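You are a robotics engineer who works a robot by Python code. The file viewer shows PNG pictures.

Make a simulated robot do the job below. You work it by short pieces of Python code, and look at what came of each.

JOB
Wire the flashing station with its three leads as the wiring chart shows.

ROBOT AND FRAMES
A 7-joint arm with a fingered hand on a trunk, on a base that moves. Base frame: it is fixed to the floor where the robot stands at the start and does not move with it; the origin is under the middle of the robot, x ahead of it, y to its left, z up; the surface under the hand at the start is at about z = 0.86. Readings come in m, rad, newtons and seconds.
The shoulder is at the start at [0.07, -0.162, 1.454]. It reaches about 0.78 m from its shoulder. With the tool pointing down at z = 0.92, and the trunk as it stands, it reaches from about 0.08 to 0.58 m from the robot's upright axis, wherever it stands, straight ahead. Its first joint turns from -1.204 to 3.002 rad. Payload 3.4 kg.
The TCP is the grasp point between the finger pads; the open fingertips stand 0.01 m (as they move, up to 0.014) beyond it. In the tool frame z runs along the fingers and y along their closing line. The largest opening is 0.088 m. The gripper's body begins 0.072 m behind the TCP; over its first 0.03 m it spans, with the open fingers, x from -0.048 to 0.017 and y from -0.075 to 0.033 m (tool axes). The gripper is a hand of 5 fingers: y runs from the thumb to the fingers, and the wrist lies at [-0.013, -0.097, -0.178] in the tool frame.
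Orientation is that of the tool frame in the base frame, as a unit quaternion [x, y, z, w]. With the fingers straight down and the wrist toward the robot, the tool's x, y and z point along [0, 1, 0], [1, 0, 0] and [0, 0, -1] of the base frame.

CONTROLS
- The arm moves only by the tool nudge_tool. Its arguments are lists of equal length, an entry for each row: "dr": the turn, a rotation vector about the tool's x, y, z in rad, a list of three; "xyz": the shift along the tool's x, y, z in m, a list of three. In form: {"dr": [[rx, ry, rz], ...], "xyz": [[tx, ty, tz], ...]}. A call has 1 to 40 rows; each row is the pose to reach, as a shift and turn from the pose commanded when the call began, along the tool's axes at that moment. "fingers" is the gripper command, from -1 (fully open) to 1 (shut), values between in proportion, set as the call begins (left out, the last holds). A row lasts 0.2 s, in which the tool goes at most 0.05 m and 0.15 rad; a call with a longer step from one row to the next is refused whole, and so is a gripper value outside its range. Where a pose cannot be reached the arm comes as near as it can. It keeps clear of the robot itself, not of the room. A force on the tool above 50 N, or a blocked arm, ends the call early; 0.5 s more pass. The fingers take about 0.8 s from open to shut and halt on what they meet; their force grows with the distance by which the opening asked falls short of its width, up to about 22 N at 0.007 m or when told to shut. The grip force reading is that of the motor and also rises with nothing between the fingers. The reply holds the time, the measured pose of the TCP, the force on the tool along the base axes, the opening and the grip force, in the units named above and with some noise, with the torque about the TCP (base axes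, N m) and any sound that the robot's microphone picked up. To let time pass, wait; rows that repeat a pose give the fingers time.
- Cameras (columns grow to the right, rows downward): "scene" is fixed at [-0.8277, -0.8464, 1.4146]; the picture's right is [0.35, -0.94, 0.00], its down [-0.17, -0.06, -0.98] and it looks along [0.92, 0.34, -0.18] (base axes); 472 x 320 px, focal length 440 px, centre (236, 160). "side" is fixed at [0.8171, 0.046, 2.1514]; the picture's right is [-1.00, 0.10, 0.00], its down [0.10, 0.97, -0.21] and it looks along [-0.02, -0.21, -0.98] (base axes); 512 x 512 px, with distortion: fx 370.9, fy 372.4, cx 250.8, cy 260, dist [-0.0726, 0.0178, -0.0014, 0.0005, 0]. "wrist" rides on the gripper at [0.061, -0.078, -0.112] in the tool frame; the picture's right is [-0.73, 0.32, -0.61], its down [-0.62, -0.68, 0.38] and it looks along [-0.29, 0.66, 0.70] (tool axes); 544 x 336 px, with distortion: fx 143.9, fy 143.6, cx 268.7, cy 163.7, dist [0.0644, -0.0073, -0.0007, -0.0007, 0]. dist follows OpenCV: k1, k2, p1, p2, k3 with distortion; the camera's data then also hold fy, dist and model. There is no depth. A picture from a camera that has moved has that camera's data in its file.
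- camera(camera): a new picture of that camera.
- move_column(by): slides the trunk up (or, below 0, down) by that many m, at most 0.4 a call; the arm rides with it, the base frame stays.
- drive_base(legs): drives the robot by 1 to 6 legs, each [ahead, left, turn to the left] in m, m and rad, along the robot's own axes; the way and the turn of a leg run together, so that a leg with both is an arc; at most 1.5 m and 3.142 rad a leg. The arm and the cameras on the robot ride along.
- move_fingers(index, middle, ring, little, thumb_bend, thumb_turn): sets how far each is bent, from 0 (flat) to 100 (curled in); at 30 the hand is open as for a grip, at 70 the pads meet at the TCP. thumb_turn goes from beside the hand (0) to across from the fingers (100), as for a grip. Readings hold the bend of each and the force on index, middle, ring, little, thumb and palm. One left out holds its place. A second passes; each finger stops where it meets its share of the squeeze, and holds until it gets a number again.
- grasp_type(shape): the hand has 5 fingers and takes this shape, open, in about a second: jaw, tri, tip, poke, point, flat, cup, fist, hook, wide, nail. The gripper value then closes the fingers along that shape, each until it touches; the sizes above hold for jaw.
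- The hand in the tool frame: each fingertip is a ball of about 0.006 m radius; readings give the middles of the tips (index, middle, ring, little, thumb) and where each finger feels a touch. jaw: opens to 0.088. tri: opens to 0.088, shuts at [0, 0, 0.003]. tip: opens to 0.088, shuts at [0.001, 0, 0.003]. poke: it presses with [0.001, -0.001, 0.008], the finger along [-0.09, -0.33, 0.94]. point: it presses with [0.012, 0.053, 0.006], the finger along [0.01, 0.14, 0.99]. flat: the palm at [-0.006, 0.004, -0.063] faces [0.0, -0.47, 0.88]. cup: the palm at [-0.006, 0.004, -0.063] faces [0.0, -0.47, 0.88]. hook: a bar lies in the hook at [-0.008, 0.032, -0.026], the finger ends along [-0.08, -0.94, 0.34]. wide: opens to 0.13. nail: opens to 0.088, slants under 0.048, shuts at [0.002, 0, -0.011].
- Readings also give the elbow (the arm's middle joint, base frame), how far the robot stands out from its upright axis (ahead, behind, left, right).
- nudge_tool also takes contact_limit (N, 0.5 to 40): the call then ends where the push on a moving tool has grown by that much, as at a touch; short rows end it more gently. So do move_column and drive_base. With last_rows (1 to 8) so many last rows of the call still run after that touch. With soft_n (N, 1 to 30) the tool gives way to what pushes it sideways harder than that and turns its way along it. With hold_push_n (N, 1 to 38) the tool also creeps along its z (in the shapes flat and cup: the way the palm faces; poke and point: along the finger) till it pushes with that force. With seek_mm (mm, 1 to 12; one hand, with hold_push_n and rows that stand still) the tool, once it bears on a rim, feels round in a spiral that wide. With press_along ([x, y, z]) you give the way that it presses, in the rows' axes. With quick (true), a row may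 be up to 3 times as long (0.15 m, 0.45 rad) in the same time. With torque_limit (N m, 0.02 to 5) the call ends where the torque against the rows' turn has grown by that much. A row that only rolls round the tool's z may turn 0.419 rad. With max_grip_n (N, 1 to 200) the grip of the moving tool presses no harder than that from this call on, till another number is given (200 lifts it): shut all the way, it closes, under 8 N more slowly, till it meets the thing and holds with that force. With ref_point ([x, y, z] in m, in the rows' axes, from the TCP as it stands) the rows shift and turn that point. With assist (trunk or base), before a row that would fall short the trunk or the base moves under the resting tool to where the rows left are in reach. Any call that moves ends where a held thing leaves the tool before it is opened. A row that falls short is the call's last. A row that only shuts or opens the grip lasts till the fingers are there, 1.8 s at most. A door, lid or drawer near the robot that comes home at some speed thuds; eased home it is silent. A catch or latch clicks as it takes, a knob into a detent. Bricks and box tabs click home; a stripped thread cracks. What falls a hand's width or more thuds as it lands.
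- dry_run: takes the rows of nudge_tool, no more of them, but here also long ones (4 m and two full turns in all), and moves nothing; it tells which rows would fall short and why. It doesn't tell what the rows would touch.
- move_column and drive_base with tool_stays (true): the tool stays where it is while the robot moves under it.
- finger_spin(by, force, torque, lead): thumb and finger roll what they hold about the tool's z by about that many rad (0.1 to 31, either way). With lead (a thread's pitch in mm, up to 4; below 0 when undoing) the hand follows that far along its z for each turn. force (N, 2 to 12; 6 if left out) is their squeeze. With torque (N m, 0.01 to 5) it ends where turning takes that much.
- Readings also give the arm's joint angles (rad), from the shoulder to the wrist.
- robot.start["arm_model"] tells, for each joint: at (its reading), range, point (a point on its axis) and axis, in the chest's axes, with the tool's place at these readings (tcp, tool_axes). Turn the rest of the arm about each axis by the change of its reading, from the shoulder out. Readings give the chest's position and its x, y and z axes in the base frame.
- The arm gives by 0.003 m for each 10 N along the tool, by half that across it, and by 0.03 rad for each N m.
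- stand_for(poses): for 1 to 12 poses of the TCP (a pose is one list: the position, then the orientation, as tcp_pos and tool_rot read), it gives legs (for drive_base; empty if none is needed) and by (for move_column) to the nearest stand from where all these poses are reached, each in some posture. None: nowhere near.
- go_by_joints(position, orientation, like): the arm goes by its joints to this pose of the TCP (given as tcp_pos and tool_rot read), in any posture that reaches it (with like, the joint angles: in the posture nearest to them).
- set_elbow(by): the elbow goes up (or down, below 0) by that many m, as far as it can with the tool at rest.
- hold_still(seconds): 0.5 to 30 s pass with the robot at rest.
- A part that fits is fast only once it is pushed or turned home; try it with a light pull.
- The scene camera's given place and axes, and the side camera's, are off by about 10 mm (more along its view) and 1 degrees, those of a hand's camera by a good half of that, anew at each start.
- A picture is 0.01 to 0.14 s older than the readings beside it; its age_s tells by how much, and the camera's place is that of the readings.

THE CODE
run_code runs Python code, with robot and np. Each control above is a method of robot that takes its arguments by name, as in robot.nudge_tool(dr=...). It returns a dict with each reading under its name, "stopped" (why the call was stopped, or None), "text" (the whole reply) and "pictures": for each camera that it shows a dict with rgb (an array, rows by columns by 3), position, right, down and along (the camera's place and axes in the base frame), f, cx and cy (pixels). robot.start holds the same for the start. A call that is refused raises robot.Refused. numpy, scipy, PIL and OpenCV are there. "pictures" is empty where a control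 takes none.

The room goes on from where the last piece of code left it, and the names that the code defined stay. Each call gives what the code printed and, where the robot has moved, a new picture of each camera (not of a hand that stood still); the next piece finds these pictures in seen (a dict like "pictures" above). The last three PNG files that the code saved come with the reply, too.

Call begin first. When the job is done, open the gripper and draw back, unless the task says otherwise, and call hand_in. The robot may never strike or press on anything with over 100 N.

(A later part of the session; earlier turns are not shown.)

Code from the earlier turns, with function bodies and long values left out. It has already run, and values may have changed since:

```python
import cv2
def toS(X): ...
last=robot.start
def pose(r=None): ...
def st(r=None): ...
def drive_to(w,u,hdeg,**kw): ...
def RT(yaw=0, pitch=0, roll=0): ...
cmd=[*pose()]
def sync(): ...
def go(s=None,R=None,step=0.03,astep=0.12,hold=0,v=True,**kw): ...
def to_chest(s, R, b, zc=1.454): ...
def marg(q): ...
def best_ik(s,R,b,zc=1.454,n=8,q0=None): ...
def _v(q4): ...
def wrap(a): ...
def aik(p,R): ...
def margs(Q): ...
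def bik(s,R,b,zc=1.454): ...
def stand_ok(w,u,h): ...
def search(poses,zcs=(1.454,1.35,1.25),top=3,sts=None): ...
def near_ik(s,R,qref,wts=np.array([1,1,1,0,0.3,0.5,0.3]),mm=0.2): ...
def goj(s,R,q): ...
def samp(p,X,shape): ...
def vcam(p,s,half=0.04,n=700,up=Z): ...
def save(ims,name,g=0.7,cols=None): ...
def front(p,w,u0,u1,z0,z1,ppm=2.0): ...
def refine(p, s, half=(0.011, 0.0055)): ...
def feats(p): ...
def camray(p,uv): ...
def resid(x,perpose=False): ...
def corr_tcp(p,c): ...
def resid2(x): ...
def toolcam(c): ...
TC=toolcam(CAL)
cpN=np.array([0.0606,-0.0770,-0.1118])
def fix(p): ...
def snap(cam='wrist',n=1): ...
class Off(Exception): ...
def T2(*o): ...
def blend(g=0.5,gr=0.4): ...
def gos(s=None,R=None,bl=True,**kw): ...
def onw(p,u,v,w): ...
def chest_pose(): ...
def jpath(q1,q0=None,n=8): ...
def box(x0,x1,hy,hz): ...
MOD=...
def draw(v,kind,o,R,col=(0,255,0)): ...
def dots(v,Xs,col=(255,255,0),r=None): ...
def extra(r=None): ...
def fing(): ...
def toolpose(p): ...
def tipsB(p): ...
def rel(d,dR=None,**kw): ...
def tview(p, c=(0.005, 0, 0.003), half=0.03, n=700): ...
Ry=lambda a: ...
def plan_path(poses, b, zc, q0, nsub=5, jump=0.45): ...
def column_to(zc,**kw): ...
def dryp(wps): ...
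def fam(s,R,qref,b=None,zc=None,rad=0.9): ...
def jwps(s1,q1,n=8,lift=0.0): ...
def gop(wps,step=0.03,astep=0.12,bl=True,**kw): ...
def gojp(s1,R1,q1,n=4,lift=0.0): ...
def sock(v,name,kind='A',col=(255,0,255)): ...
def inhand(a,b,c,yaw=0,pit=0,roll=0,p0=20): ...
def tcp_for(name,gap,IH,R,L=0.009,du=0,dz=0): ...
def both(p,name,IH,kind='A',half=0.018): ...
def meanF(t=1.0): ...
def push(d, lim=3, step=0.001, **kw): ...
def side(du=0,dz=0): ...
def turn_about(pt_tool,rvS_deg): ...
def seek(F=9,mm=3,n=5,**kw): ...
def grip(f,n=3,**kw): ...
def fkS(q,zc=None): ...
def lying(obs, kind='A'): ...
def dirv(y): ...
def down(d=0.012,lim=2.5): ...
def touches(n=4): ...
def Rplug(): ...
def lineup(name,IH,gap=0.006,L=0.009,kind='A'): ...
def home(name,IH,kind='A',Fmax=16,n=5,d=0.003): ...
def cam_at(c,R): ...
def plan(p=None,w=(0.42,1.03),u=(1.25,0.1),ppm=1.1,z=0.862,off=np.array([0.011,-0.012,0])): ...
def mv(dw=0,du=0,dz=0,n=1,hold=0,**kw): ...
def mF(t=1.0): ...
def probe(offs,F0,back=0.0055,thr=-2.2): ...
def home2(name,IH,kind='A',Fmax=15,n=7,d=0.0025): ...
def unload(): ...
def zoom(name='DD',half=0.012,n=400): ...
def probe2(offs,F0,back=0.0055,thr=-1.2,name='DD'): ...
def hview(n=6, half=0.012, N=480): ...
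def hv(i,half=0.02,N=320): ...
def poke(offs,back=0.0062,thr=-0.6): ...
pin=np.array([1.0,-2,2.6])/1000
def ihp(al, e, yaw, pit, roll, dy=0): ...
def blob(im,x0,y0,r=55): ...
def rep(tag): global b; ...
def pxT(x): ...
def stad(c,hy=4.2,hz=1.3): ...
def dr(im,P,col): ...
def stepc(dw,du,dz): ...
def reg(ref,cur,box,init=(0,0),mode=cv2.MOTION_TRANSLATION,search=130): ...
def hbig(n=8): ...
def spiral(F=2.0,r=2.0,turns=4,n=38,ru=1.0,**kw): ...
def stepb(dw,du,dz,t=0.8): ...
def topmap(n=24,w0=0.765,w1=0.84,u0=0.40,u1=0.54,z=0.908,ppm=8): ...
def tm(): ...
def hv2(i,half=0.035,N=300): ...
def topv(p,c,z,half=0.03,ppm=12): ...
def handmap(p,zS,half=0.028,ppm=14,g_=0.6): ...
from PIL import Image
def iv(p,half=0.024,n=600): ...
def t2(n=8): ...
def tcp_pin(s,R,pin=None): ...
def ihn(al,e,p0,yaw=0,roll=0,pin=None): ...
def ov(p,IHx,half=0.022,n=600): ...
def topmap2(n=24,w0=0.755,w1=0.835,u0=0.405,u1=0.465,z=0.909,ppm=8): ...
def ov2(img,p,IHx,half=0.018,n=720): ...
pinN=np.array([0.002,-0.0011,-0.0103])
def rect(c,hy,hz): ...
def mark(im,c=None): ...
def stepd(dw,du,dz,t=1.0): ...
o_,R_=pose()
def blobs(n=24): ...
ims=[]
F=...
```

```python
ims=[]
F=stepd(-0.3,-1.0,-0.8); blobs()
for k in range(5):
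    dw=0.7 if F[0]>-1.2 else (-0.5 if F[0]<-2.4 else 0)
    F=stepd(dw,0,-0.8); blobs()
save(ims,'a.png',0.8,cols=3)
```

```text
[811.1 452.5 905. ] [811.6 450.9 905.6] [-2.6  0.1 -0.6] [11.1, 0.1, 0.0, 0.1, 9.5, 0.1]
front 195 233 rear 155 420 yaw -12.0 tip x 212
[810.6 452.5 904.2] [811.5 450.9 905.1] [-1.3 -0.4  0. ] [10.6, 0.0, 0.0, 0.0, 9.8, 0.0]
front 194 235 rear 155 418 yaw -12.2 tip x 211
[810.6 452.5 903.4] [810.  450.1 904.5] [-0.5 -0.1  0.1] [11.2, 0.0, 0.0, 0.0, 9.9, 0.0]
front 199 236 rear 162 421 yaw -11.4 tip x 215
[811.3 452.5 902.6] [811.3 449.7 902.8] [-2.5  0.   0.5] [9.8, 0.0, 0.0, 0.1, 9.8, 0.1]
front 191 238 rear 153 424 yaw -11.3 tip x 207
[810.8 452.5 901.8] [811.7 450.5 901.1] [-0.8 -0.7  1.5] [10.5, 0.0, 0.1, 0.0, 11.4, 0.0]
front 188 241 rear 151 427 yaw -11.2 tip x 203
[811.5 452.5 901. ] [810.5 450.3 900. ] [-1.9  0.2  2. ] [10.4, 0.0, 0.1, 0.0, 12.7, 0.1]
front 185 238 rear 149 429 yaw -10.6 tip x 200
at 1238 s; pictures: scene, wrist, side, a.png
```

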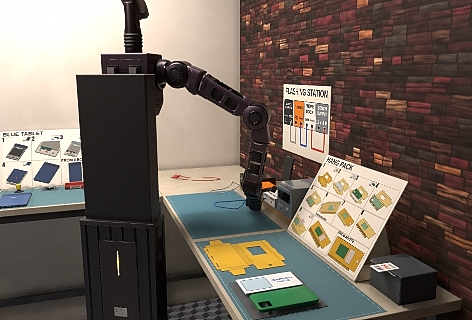

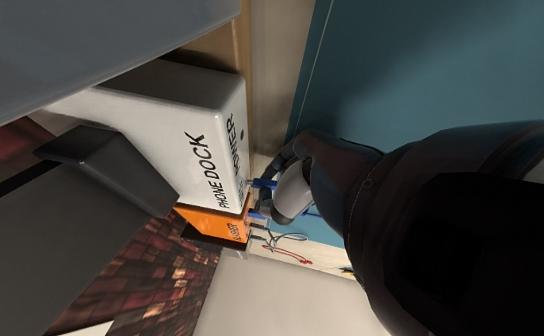

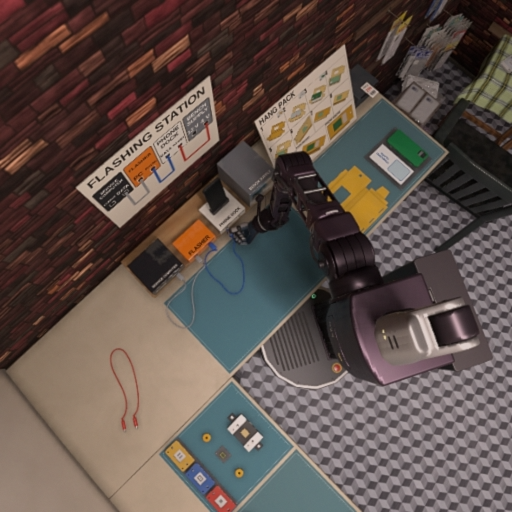

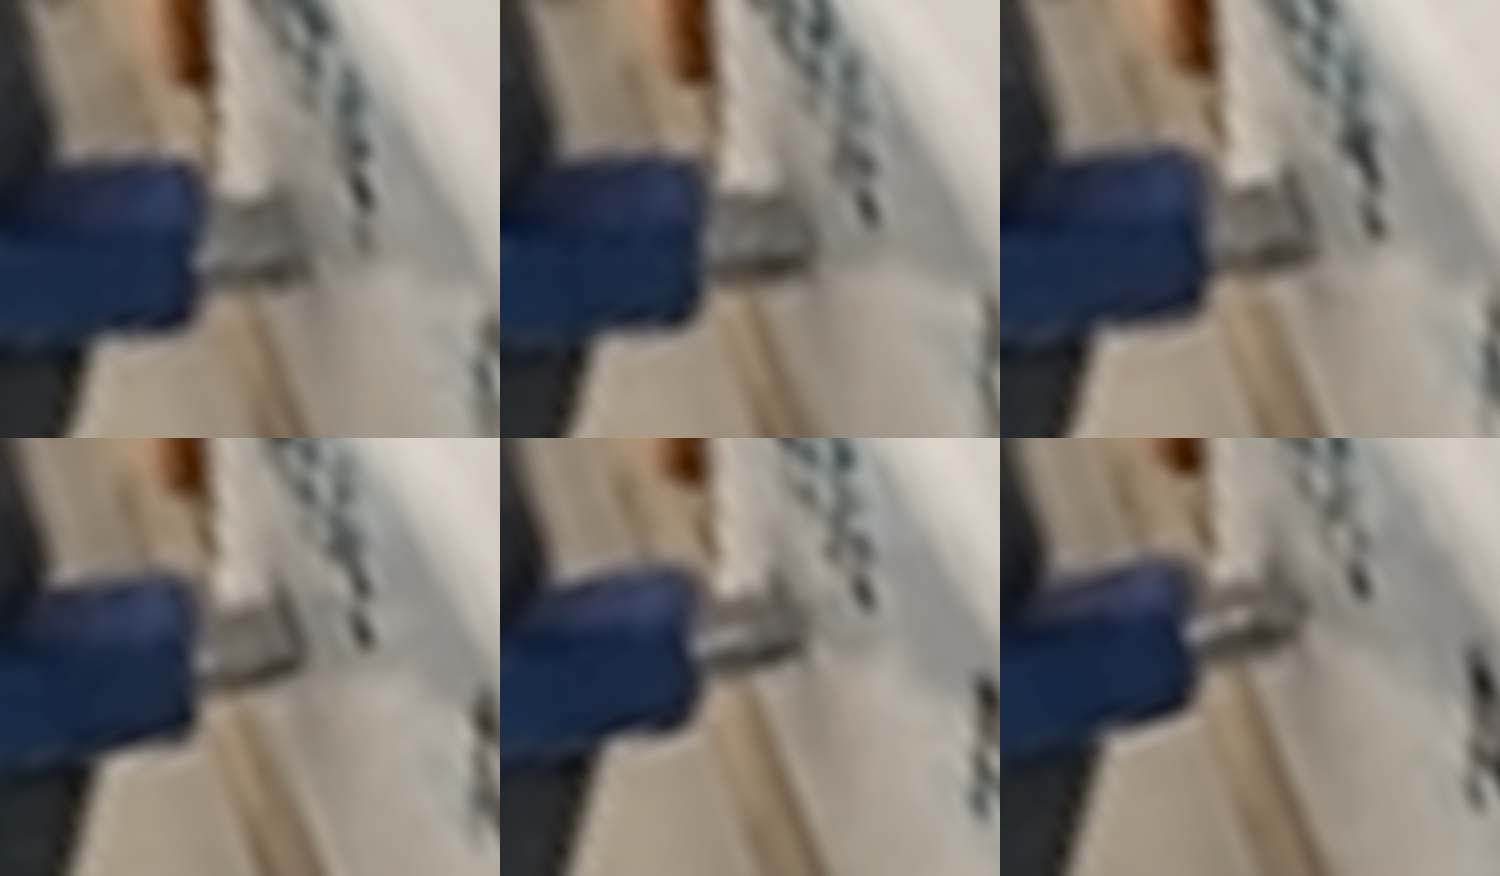

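```python
ims=[]
F=stepd(-1.2,0,3.6); blobs()
for k in range(5):
    dw=-0.6 if F[0]<-0.5 else 0
    F=stepd(dw,0.7,0); blobs()
    if F[1]<-1.0 and F[0]>-0.8: break
save(ims,'a.png',0.8,cols=3)
```

```text
[810.3 452.5 904.6] [810.3 450.8 904.5] [-1.9  0.1  0.3] [9.8, 0.0, 0.0, 0.0, 10.3, 0.1]
front 181 319 rear 155 417 yaw -14.8 tip x 202
[809.7 453.2 904.6] [810.1 451.2 904.9] [-0.4 -0.3  0.6] [9.8, 0.0, 0.1, 0.1, 10.1, 0.0]
front 177 319 rear 155 414 yaw -13.1 tip x 195
[809.7 453.9 904.6] [809.7 450.7 904.6] [ 0.3 -0.6  1. ] [10.3, 0.1, 0.1, 0.0, 10.5, 0.1]
front 183 242 rear 150 435 yaw -9.7 tip x 197
[809.7 454.6 904.6] [808.1 451.8 905.4] [-0.4 -0.5  0.3] [10.2, 0.1, 0.0, 0.0, 10.1, 0.0]
front 178 250 rear 149 432 yaw -9.0 tip x 190
[809.7 455.3 904.6] [809.6 453.5 905.2] [-2.3  0.3 -2.2] [10.2, 0.0, 0.1, 0.0, 9.6, 0.0]
front 177 238 rear 143 418 yaw -10.5 tip x 192
[809.1 456.  904.6] [809.4 453.9 905.6] [-1.5 -0.  -0.6] [10.4, 0.1, 0.0, 0.0, 9.9, 0.2]
front 155 319 rear 139 413 yaw -9.2 tip x 168
at 1248 s; pictures: scene, wrist, side, a.png
```

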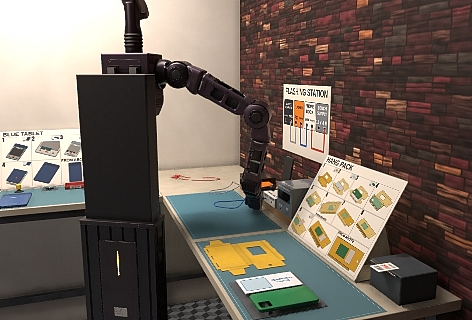

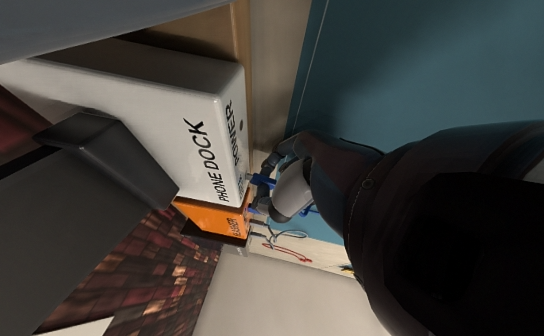

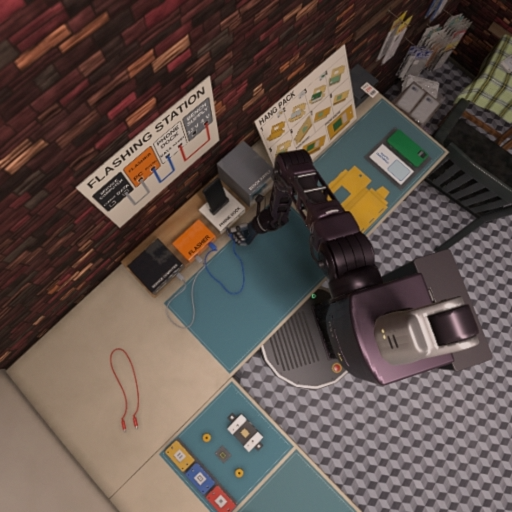

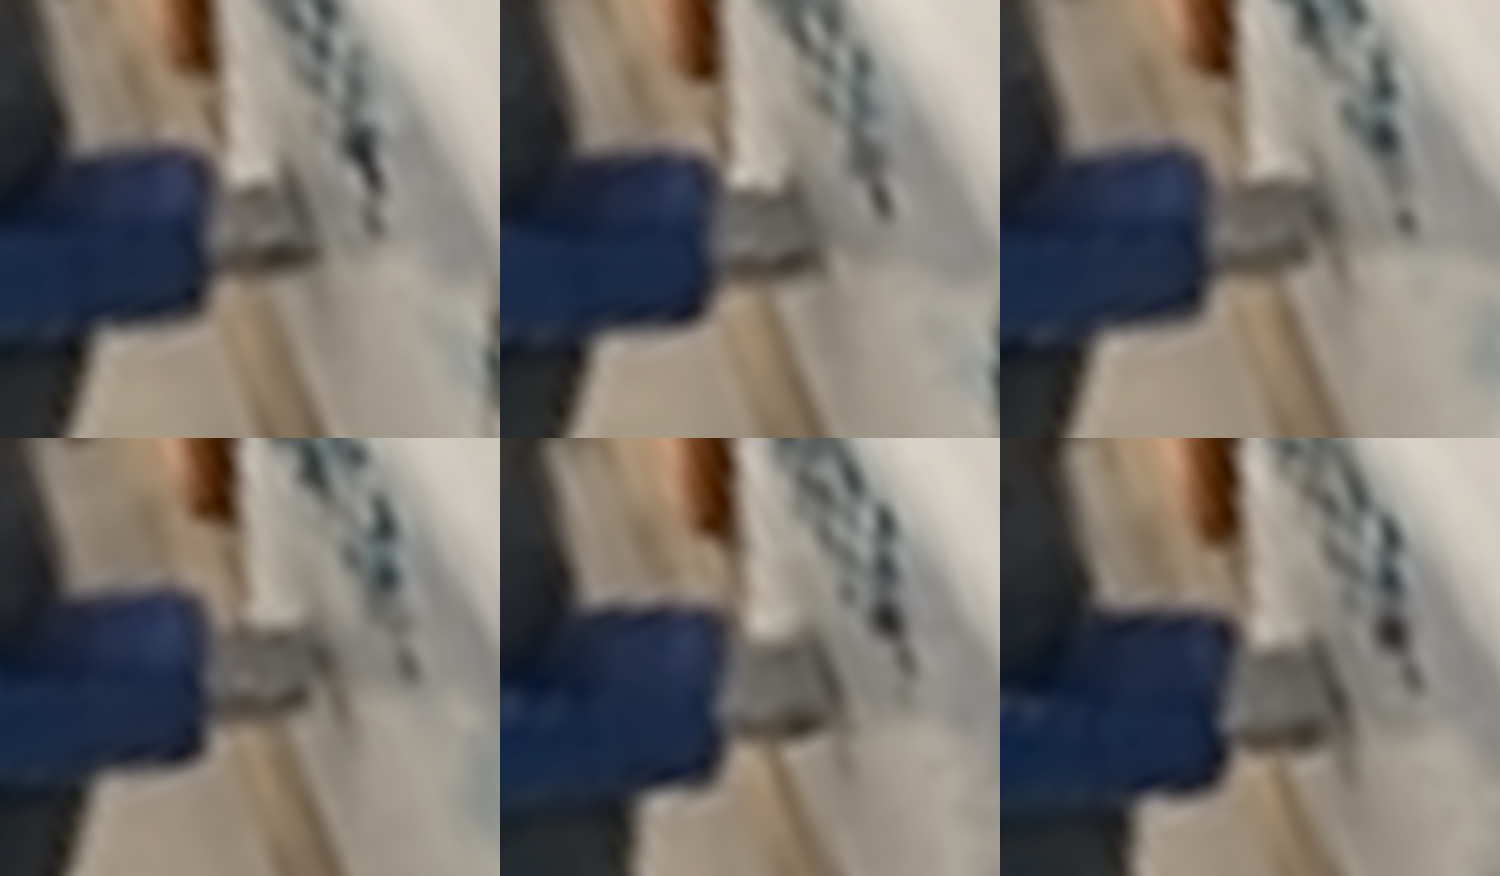

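```python
mv(-0.008,n=3); grip(1,max_grip_n=5); mv(-0.025,0,0.01,n=4); sync(); T,C=t2(6); p=snap(n=6)
save([ov(p,None),ov(p,ihn(13,-1.4,26,yaw=0))],'a.png',0.8,cols=2)
for pp in (60,70,80):
  for b_ in [(0.30,0.421,60),(0.27,0.45,70),(0.25,0.42,60),(0.27,0.52,90),(0.22,0.50,80),(0.25,0.38,45)]:
    out=[]
    for zc in (1.39,1.30,1.2):
        Q,el=aik(*to_chest([0.805,0.432,0.905],RT(-0.7,pp,90),b_,zc))
        if len(Q)==0: out.append(None); continue
        m=margs(Q); k=(Q[:,5]<0)&(Q[:,1]>0.3)&(Q[:,2]<0.5); i=np.where(k,m,-9).argmax(); out.append((round(float(m[i]),2) if k.any() else None,Q[i].round(1).tolist()))
    print(pp,b_,[o_[0] if o_ else None for o_ in out],out[0][1] if out[0] else None)
```

```text
t 1249.9 stop None S [0.8017 0.4539 0.904 ] F [-0.2 -0.6 -0.6] open 0.0024 grip 4.8 q [ 0.01  1.19 -1.48  1.43 -1.41 -0.82 -0.11]
tips [[0.0027, 0.007, -0.0101], [-0.0069, -0.0012, -0.0486], [0.002, -0.0092, -0.011]] ff [6.1, 0.1, 0.0, 0.0, 6.0, 0.0] bend [75.0, 100.0, 100.0, 100.0, 50.0, 100.0] {'touch': [[0.0036, 0.0029, -0.0102], None, None, None, [0.0025, -0.005, -0.0111]]} []
touch [[3.2, 3.1, -10.2], [1.0, -5.1, -11.1]] centres [[3.3, 5.5, -10.1], [0.7, -9.6, -11.6]] [5.2, 0.0, 0.0, 0.0, 5.0, 0.0]
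shot 211
60 (0.3, 0.421, 60) [0.57, 0.34, 0.12] [-0.6, 1.0, -0.5, 1.7, -0.9, -0.8, -0.9]
60 (0.27, 0.45, 70) [0.43, 0.17, 0.27] [-0.7, 1.1, -0.7, 1.5, -0.9, -1.0, -0.4]
60 (0.25, 0.42, 60) [0.66, 0.44, 0.27] [-0.5, 1.0, -0.6, 1.5, -0.8, -0.8, -0.8]
60 (0.27, 0.52, 90) [0.21, -0.04, -0.14] [-0.9, 0.9, -0.9, 1.2, -1.0, -1.2, 0.2]
60 (0.22, 0.5, 80) [0.37, 0.11, 0.1] [-0.8, 1.1, -0.8, 1.2, -1.0, -1.0, 0.1]
60 (0.25, 0.38, 45) [0.92, 0.61, 0.29] [-0.2, 0.7, -0.3, 1.5, -0.5, -0.5, -1.8]
70 (0.3, 0.421, 60) [0.54, 0.37, 0.08] [-0.6, 0.8, -0.3, 1.7, -0.7, -0.9, -1.1]
70 (0.27, 0.45, 70) [0.42, 0.14, 0.2] [-0.7, 1.0, -0.5, 1.6, -0.8, -1.0, -0.6]
70 (0.25, 0.42, 60) [0.62, 0.49, 0.22] [-0.5, 0.9, -0.4, 1.6, -0.7, -0.8, -1.1]
70 (0.27, 0.52, 90) [0.21, -0.03, -0.14] [-0.9, 0.9, -0.8, 1.3, -0.8, -1.2, 0.1]
70 (0.22, 0.5, 80) [0.38, 0.14, 0.18] [-0.8, 1.1, -0.8, 1.3, -0.8, -1.0, -0.0]
70 (0.25, 0.38, 45) [0.81, 0.57, 0.23] [-0.2, 0.4, -0.2, 1.5, -0.5, -0.6, -2.0]
80 (0.3, 0.421, 60) [0.56, 0.42, 0.07] [-0.6, 0.3, 0.1, 1.7, -0.7, -0.7, -1.6]
80 (0.27, 0.45, 70) [0.41, 0.24, 0.13] [-0.7, 0.3, 0.3, 1.6, -0.7, -0.6, -1.5]
80 (0.25, 0.42, 60) [0.66, 0.53, 0.2] [-0.5, 0.4, 0.2, 1.6, -0.6, -0.6, -1.8]
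80 (0.27, 0.52, 90) [0.2, -0.02, -0.1] [-0.9, 1.0, -0.8, 1.4, -0.6, -1.2, 0.1]
80 (0.22, 0.5, 80) [0.36, 0.14, 0.22] [-0.8, 1.1, -0.7, 1.4, -0.6, -1.0, -0.2]
80 (0.25, 0.38, 45) [0.66, 0.43, 0.09] [-0.2, 0.4, -0.1, 1.5, -0.6, -0.8, -1.9]
at 1254 s; pictures: scene, wrist, side, a.png
```

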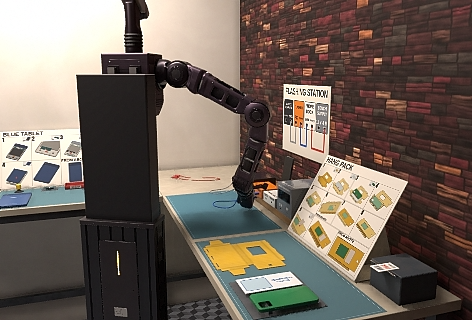

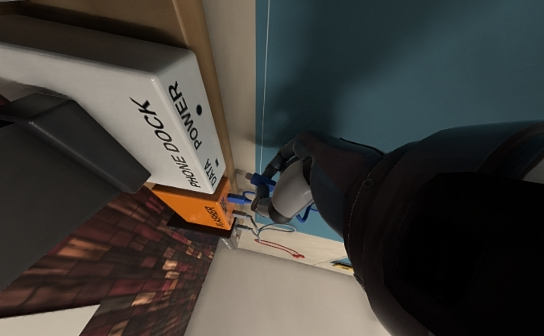

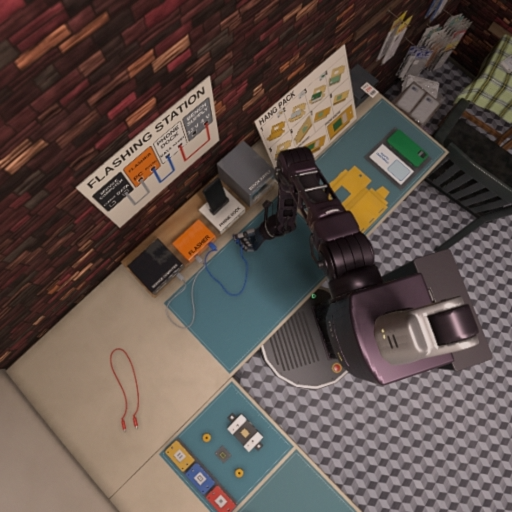

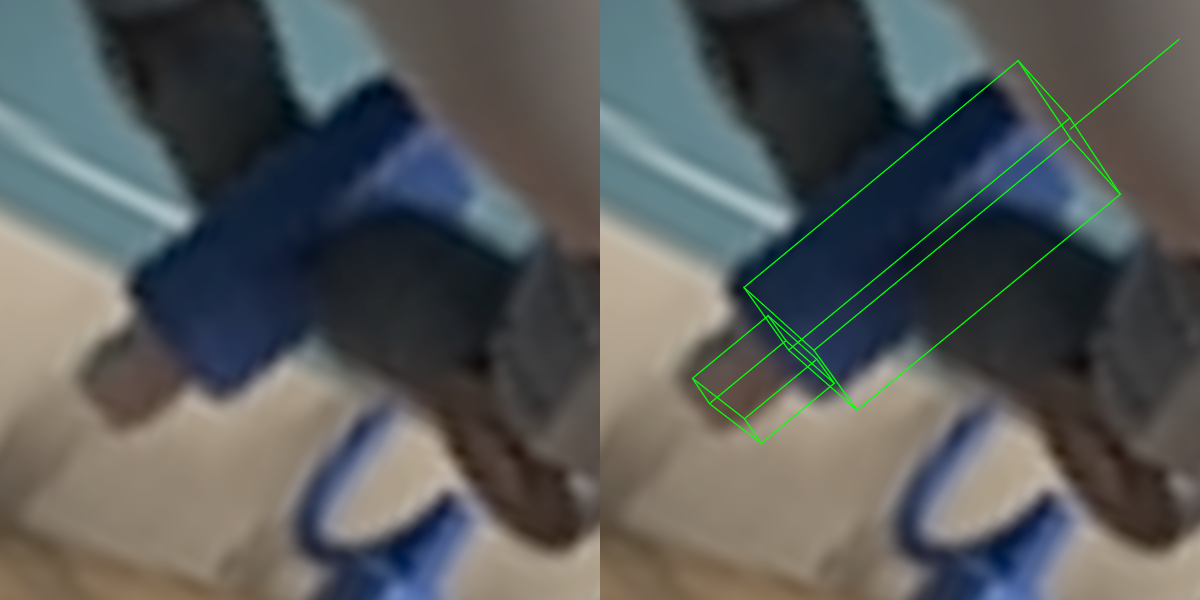

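```python
gos([0.765,0.47,0.945],RT(-0.7,36,90),step=0.015,astep=0.07)
gos([0.76,0.50,0.96],RT(-0.7,36,64),step=0.015,astep=0.07)
drive_to(0.27,0.52,90,tool_stays=True); sync(); st()
gos([0.76,0.50,0.96],RT(-0.7,33,35),step=0.015,astep=0.07)
gos([0.72,0.45,0.92],RT(-15,22,0),step=0.015,astep=0.07)
gos([0.70,0.43,0.885],RT(-20,21,0),step=0.012,astep=0.07); fing()
p=snap(n=6); save([ov(p,None),ov(p,ihn(14.5,-2,20,yaw=-4))],'a.png',0.8,cols=2)
```

```text
t 1255.3 stop None S [0.7649 0.4711 0.9478] F [-0.3  0.4 -0.2] open 0.0028 grip 5.0 q [-0.02  1.26 -1.44  1.78 -1.08 -0.98 -0.65]
t 1257.1 stop None S [0.7597 0.4988 0.9602] F [-0.5  0.4  0. ] open 0.0028 grip 4.9 q [ 0.2   1.32 -1.43  2.06 -0.25 -1.02 -1.49]
base [ 0.267  0.521 89.891] None
t 1264.2 stop None S [0.7608 0.4999 0.9567] F [0.1 0.6 0.3] open 0.0028 grip 4.7 q [-0.35  1.35 -1.78  1.79 -0.77 -1.29 -0.29]
t 1266.2 stop None S [0.7594 0.4994 0.9623] F [-0.2  0.2 -0.5] open 0.0028 grip 4.4 q [-0.2   1.54 -1.71  2.   -0.23 -0.92 -0.95]
t 1268.7 stop None S [0.7188 0.4492 0.9191] F [1.3 1.3 0.9] open 0.0028 grip 5.3 q [-0.03  1.43 -1.63  1.8   0.97 -0.81 -2.01]
t 1270.1 stop None S [0.7029 0.4289 0.886 ] F [-0.6 -0.3  0.7] open 0.0028 grip 5.4 q [-0.07  1.32 -1.64  1.67  1.03 -0.71 -2.  ]
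tips [[0.0033, 0.0055, -0.0101], [-0.0077, -0.0024, -0.0484], [0.0007, -0.0096, -0.0116]] ff [4.9, 0.0, 0.0, 0.1, 5.0, 0.1] bend [75.0, 100.0, 100.0, 100.0, 50.0, 100.0] {'touch': [[0.0026, 0.0038, -0.0102], None, None, None, [0.0013, -0.0054, -0.0107]]} []
shot 212
at 1270 s; pictures: scene, wrist, side, a.png
```

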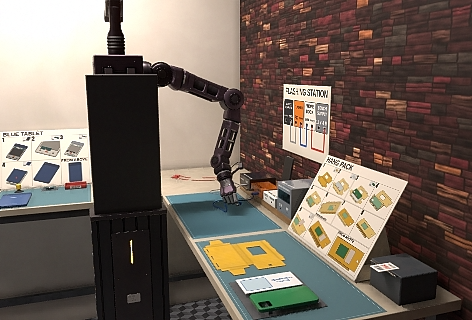

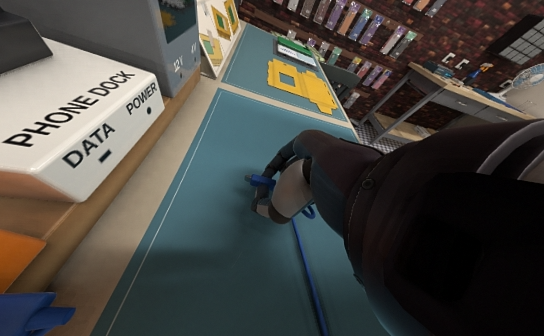

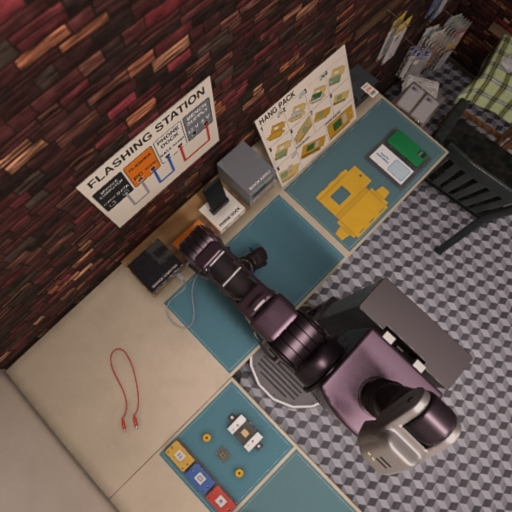

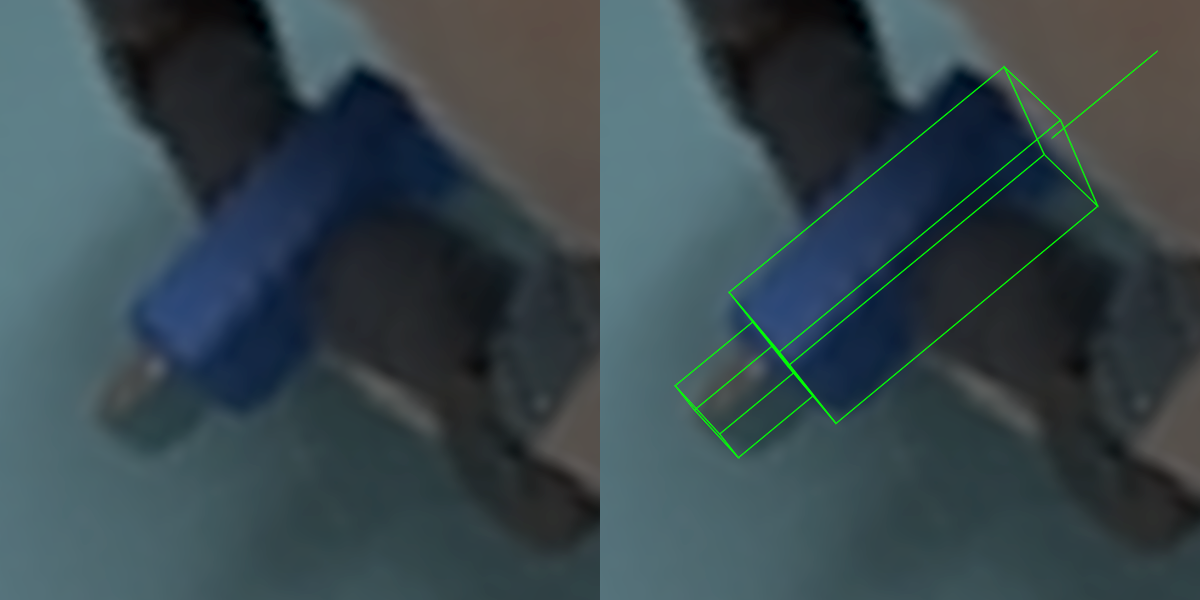

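```python
import time
st()
```

```text
t 1270.1 stop None S [0.7029 0.4289 0.886 ] F [-0.6 -0.3  0.7] open 0.0028 grip 5.4 q [-0.07  1.32 -1.64  1.67  1.03 -0.71 -2.  ]
at 1270 s; pictures: none, as the robot has not moved
```

```python
a=snap('side',8); b=snap('scene',4); p=snap('wrist',4)
Image.fromarray(cv2.resize(a['rgb'],None,fx=2,fy=2,interpolation=cv2.INTER_CUBIC)).save('a.png')
Image.fromarray(cv2.resize(b['rgb'],None,fx=2,fy=2,interpolation=cv2.INTER_CUBIC)).save('b.png')
Image.fromarray(cv2.resize(p['rgb'],None,fx=2,fy=2,interpolation=cv2.INTER_CUBIC)).save('c.png')
```

```text
shot 213
at 1270 s; pictures: a.png, b.png, c.png
```

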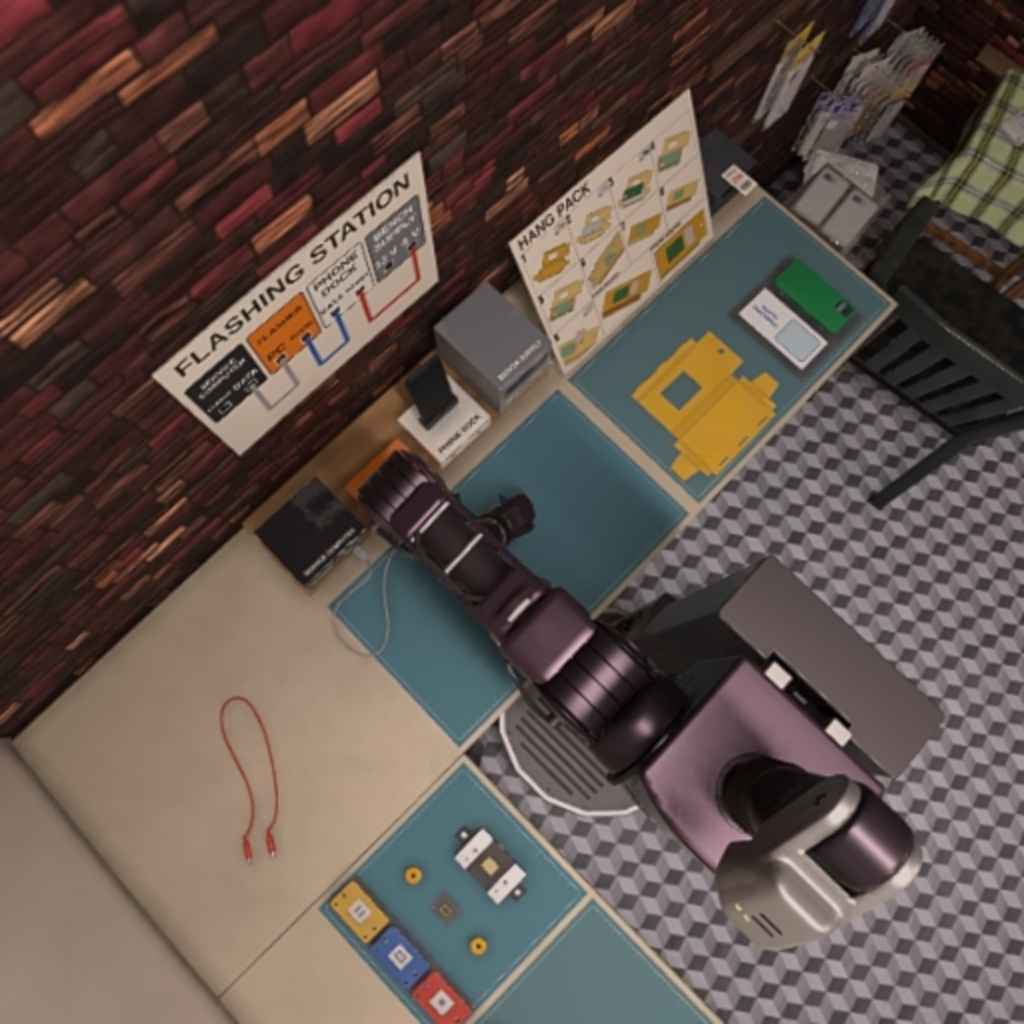

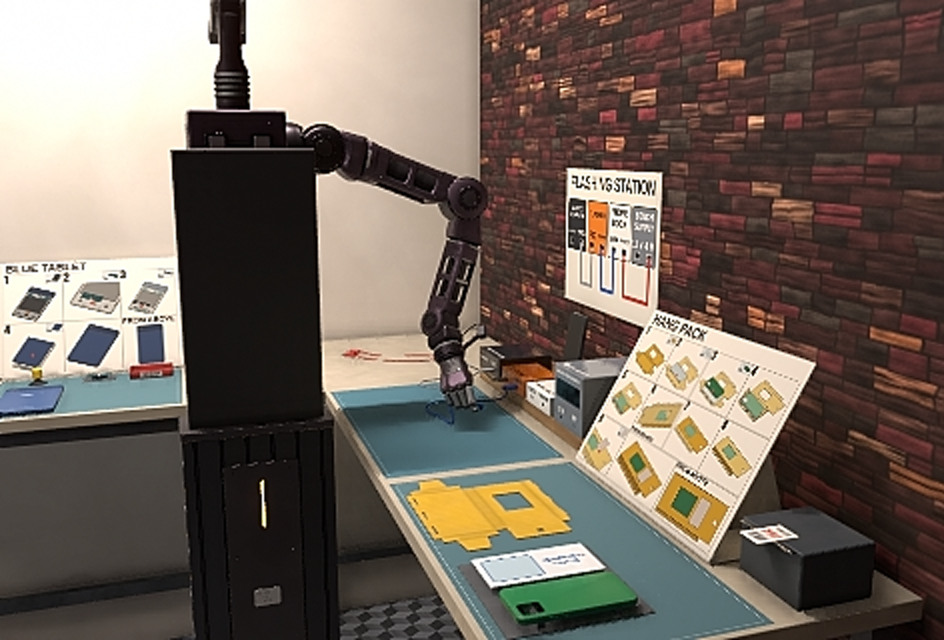

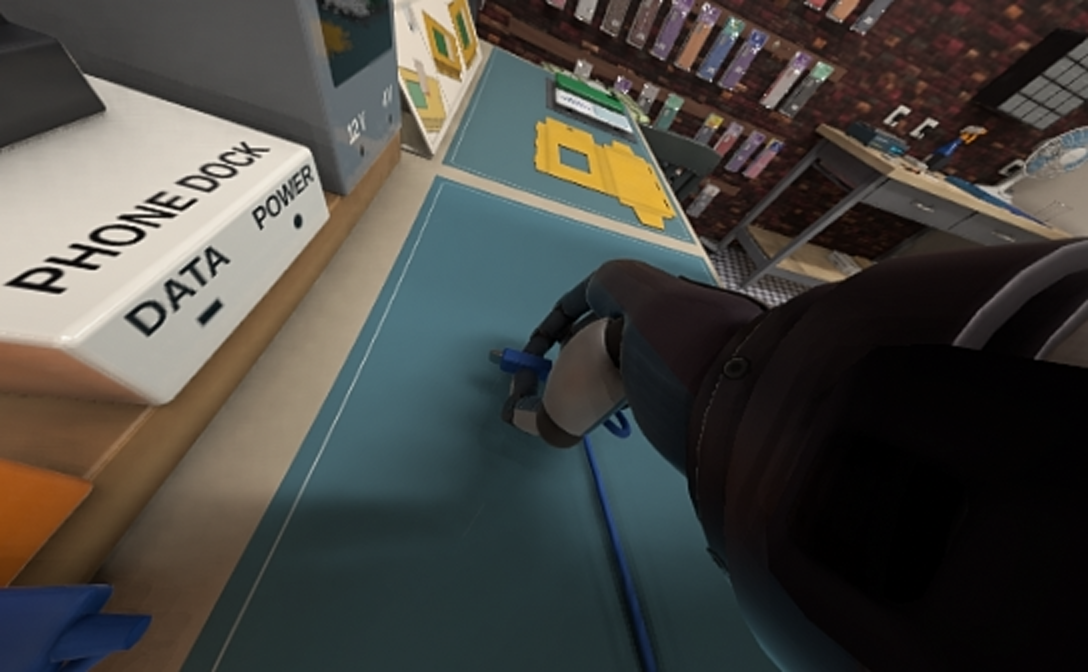

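```python
print(pinN, pin, MOD.keys(), TC)
fing()
p=snap('wrist',8)
IH=ihn(14,0,27,yaw=-6)
save([iv(p),ov(p,IH),ov(p,ihn(14,0,21,yaw=-6))],'a.png',0.6)
print(last.keys())
```

```text
[ 0.002  -0.0011 -0.0103] [ 0.001  -0.002   0.0026] dict_keys(['A', 'C', 'B']) {'position': array([ 0.0548, -0.0826, -0.1237]), 'right': array([-0.7253,  0.3189, -0.6101]), 'down': array([-0.6248, -0.677 ,  0.3889]), 'along': array([-0.289 ,  0.6633,  0.6903]), 'f': 143.9, 'fy': 143.6, 'cx': 268.7, 'cy': 163.7, 'dist': array([ 0.0644, -0.0073, -0.0007, -0.0007,  0.    ])}
tips [[0.0033, 0.0055, -0.0101], [-0.0077, -0.0024, -0.0484], [0.0007, -0.0096, -0.0116]] ff [4.9, 0.0, 0.0, 0.1, 5.0, 0.1] bend [75.0, 100.0, 100.0, 100.0, 50.0, 100.0] {'touch': [[0.0026, 0.0038, -0.0102], None, None, None, [0.0013, -0.0054, -0.0107]]} []
shot 214
dict_keys(['stopped', 'text', 'time_s', 'tcp_pos', 'tool_rot', 'contact_force', 'ft_torque', 'opening', 'grip_force', 'shape', 'bend', 'finger forces', 'fingertips', 'touch', 'joint angles', 'elbow', "joints allow a turn about the tool's z of", 'trunk travel left (down, up)', 'robot x, y, heading', 'stands out', 'chest position', 'chest axes', 'pictures'])
at 1270 s; pictures: a.png
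```

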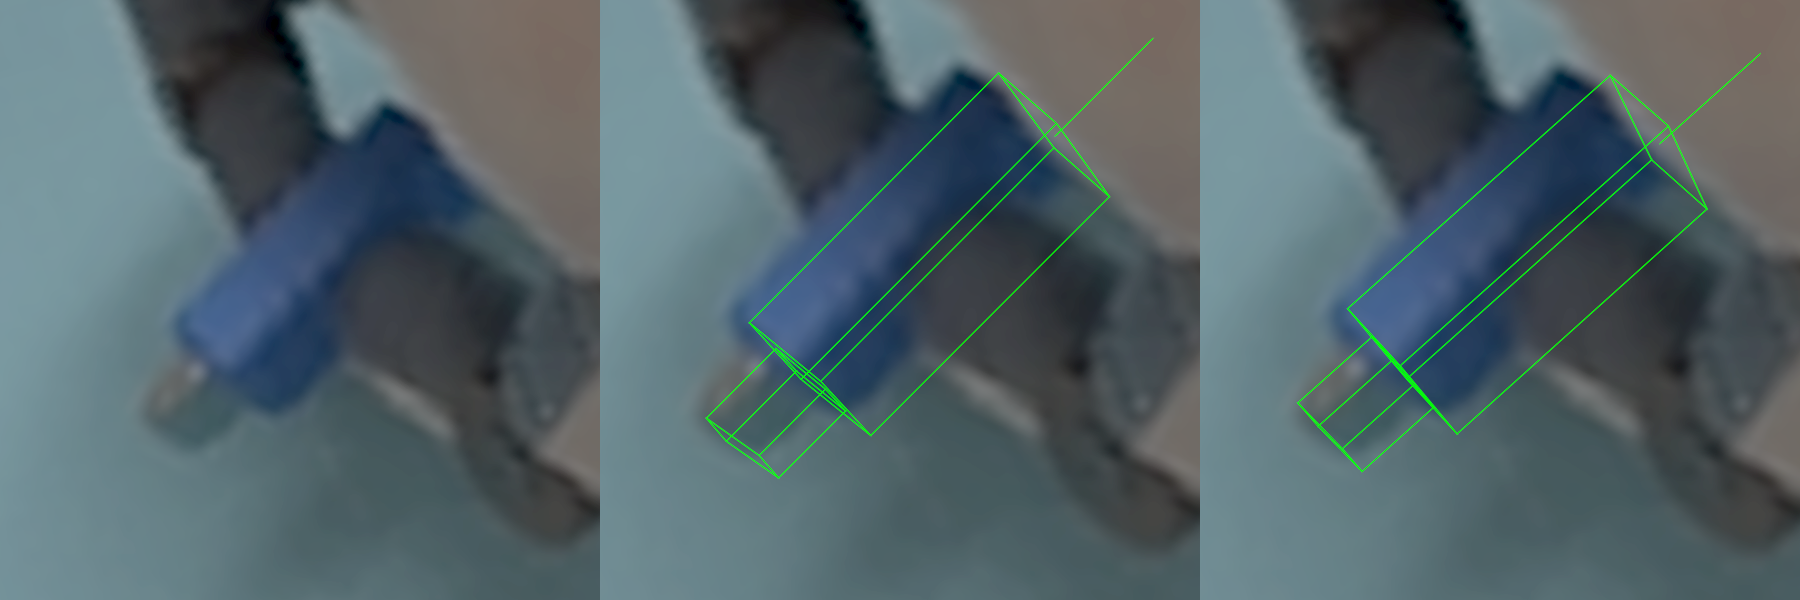

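```python
sync()
s=toS(cmd[0]); go([s[0],s[1],0.866],RT(-20,22,0),step=0.008)
down(0.012,2.0)
print(mF(1.0)); fing()
p=snap('wrist',8)
save([iv(p),ov(p,ihn(14,-1,27,yaw=-6)),handmap(p,0.868,half=0.0214)[:600,:600]],'a.png',0.6)
```

```text
t 1271.0 stop None S [0.7025 0.4305 0.8668] F [ 0.4 -0.8  0.3] open 0.0028 grip 4.8 q [-0.06  1.26 -1.64  1.58  1.08 -0.72 -2.04]
t 1273.4 stop stopped in row 8: the force on the tool changed by as much as was asked; the commanded pose now lies on the row's line, as far along as the tool got S [0.701  0.4298 0.8564] F [-0.1  0.6  0.5] open 0.0029 grip 5.5 q [-0.06  1.22 -1.63  1.54  1.09 -0.71 -2.06]
[-0.2869  0.0302  0.92  ]
tips [[0.0033, 0.0055, -0.0101], [-0.0077, -0.0024, -0.0484], [0.0013, -0.0095, -0.0127]] ff [5.3, 0.1, 0.0, 0.1, 5.5, 0.0] bend [75.0, 100.0, 100.0, 100.0, 50.0, 100.0] {'touch': [[0.0029, 0.0022, -0.0104], None, None, None, [0.0012, -0.0052, -0.0115]]} []
shot 215
at 1279 s; pictures: scene, wrist, side, a.png
```

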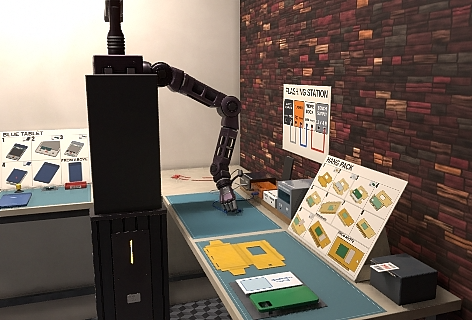

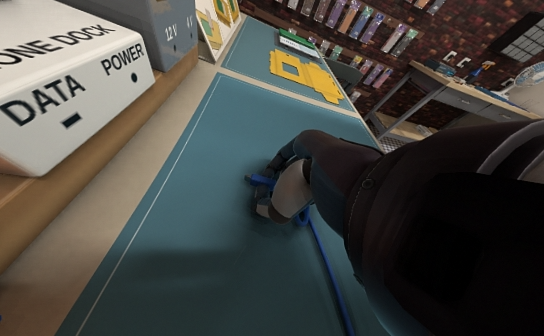

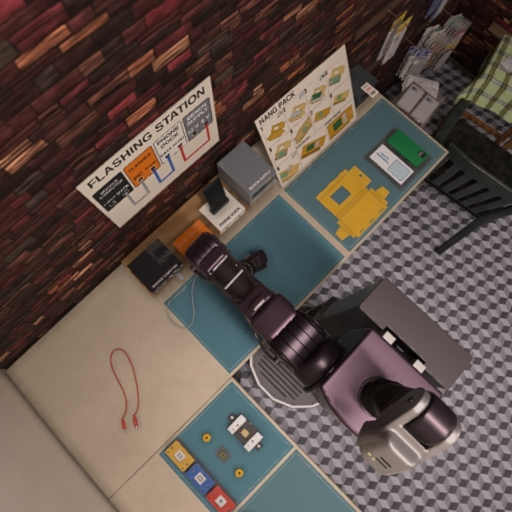

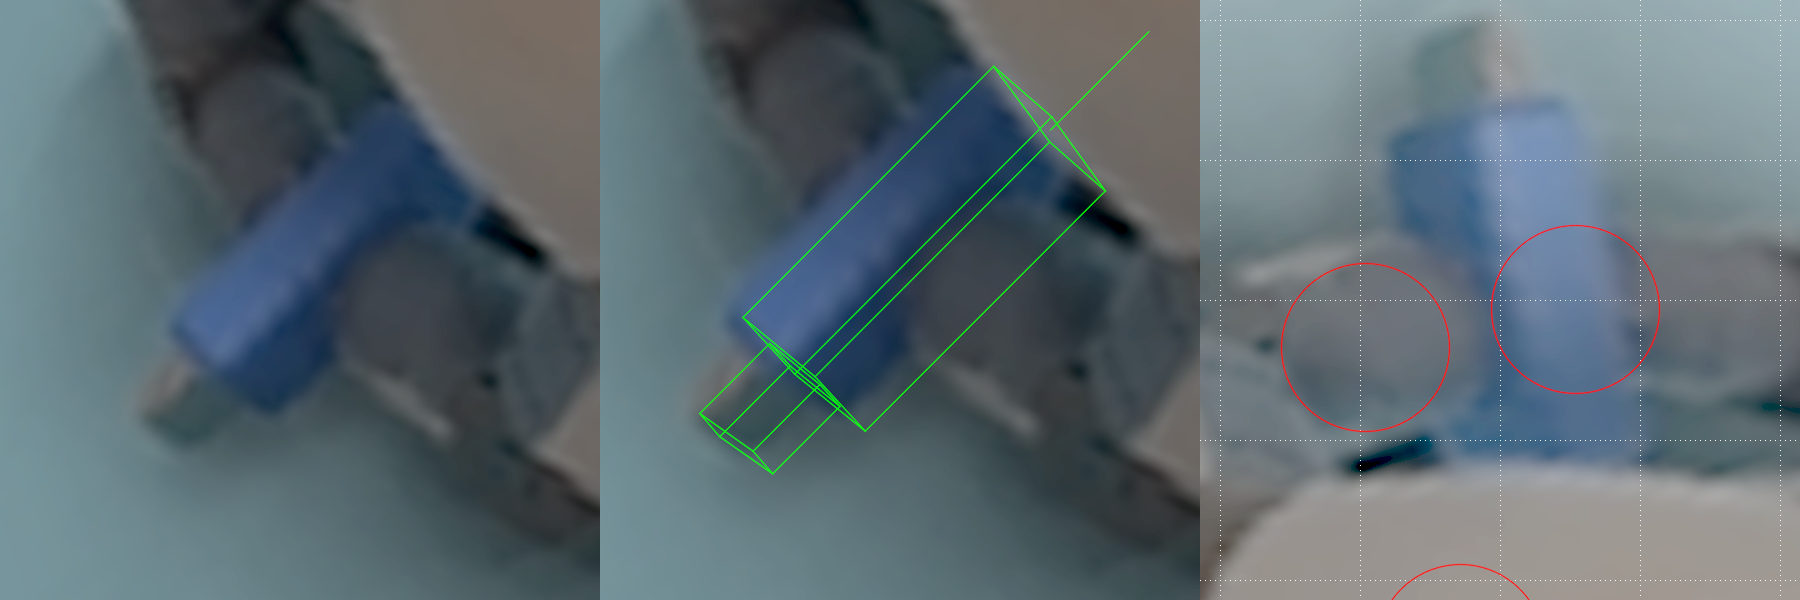

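```python
grip(0.74,n=4)
p=snap('wrist',8)
save([iv(p),handmap(p,0.868,half=0.0215)[:600,:600]],'a.png',0.6)
```

```text
t 1281.6 stop None S [0.7008 0.4312 0.856 ] F [-0.6  0.4 -0.1] open 0.0124 grip 0.1 q [-0.06  1.22 -1.63  1.53  1.09 -0.71 -2.06]
tips [[0.0022, 0.0119, -0.0093], [-0.0077, -0.0036, -0.0386], [0.0024, -0.0126, -0.0122]] ff [0.0, 0.5, 0.1, 0.0, 0.1, 0.0] bend [73.0, 93.0, 95.0, 95.0, 50.0, 100.0] {'touch': [None, [-0.0063, 0.011, -0.0212], None, None, None]} []
shot 216
at 1282 s; pictures: scene, wrist, side, a.png
```

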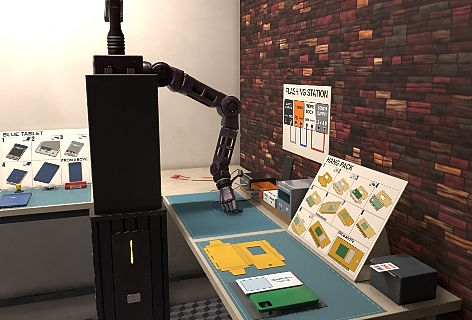

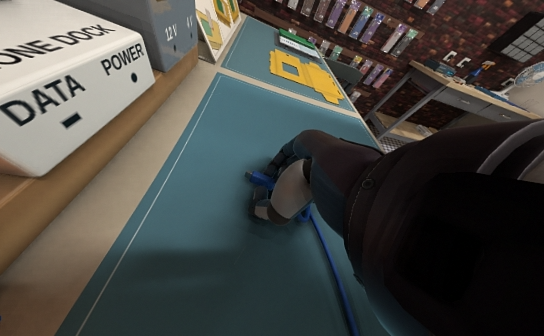

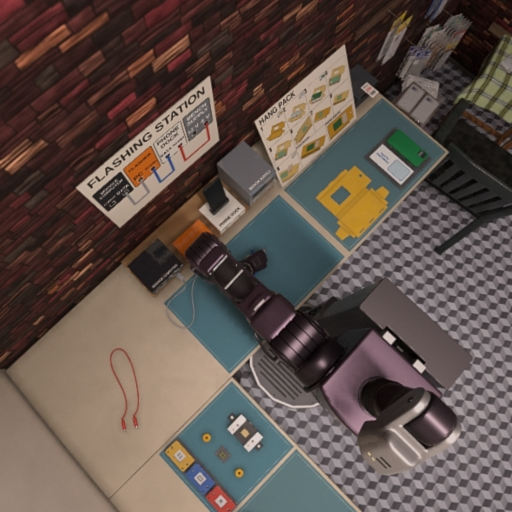

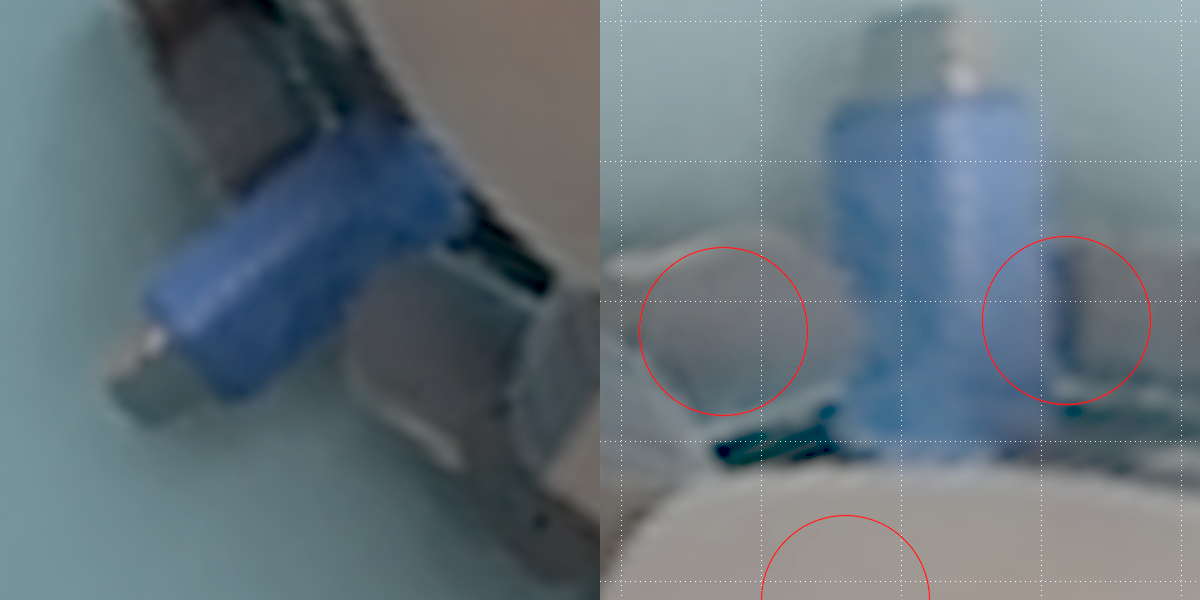

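```python
mv(0,0,0.002,n=1)
grip(0.6,n=4)
p=snap('wrist',8)
save([iv(p),handmap(p,0.868,half=0.0215)[:600,:600]],'a.png',0.6)
```

```text
t 1284.1 stop None S [0.7011 0.4305 0.8577] F [-0.4  0.3  0.2] open 0.0179 grip 0.2 q [-0.06  1.23 -1.63  1.54  1.09 -0.71 -2.05]
tips [[0.0014, 0.015, -0.0103], [-0.0078, -0.0033, -0.0388], [0.0016, -0.0152, -0.0117]] ff [0.0, 0.1, 0.1, 0.0, 0.0, 0.0] bend [71.0, 93.0, 95.0, 96.0, 50.0, 100.0] {} []
shot 217
at 1284 s; pictures: scene, wrist, side, a.png
```

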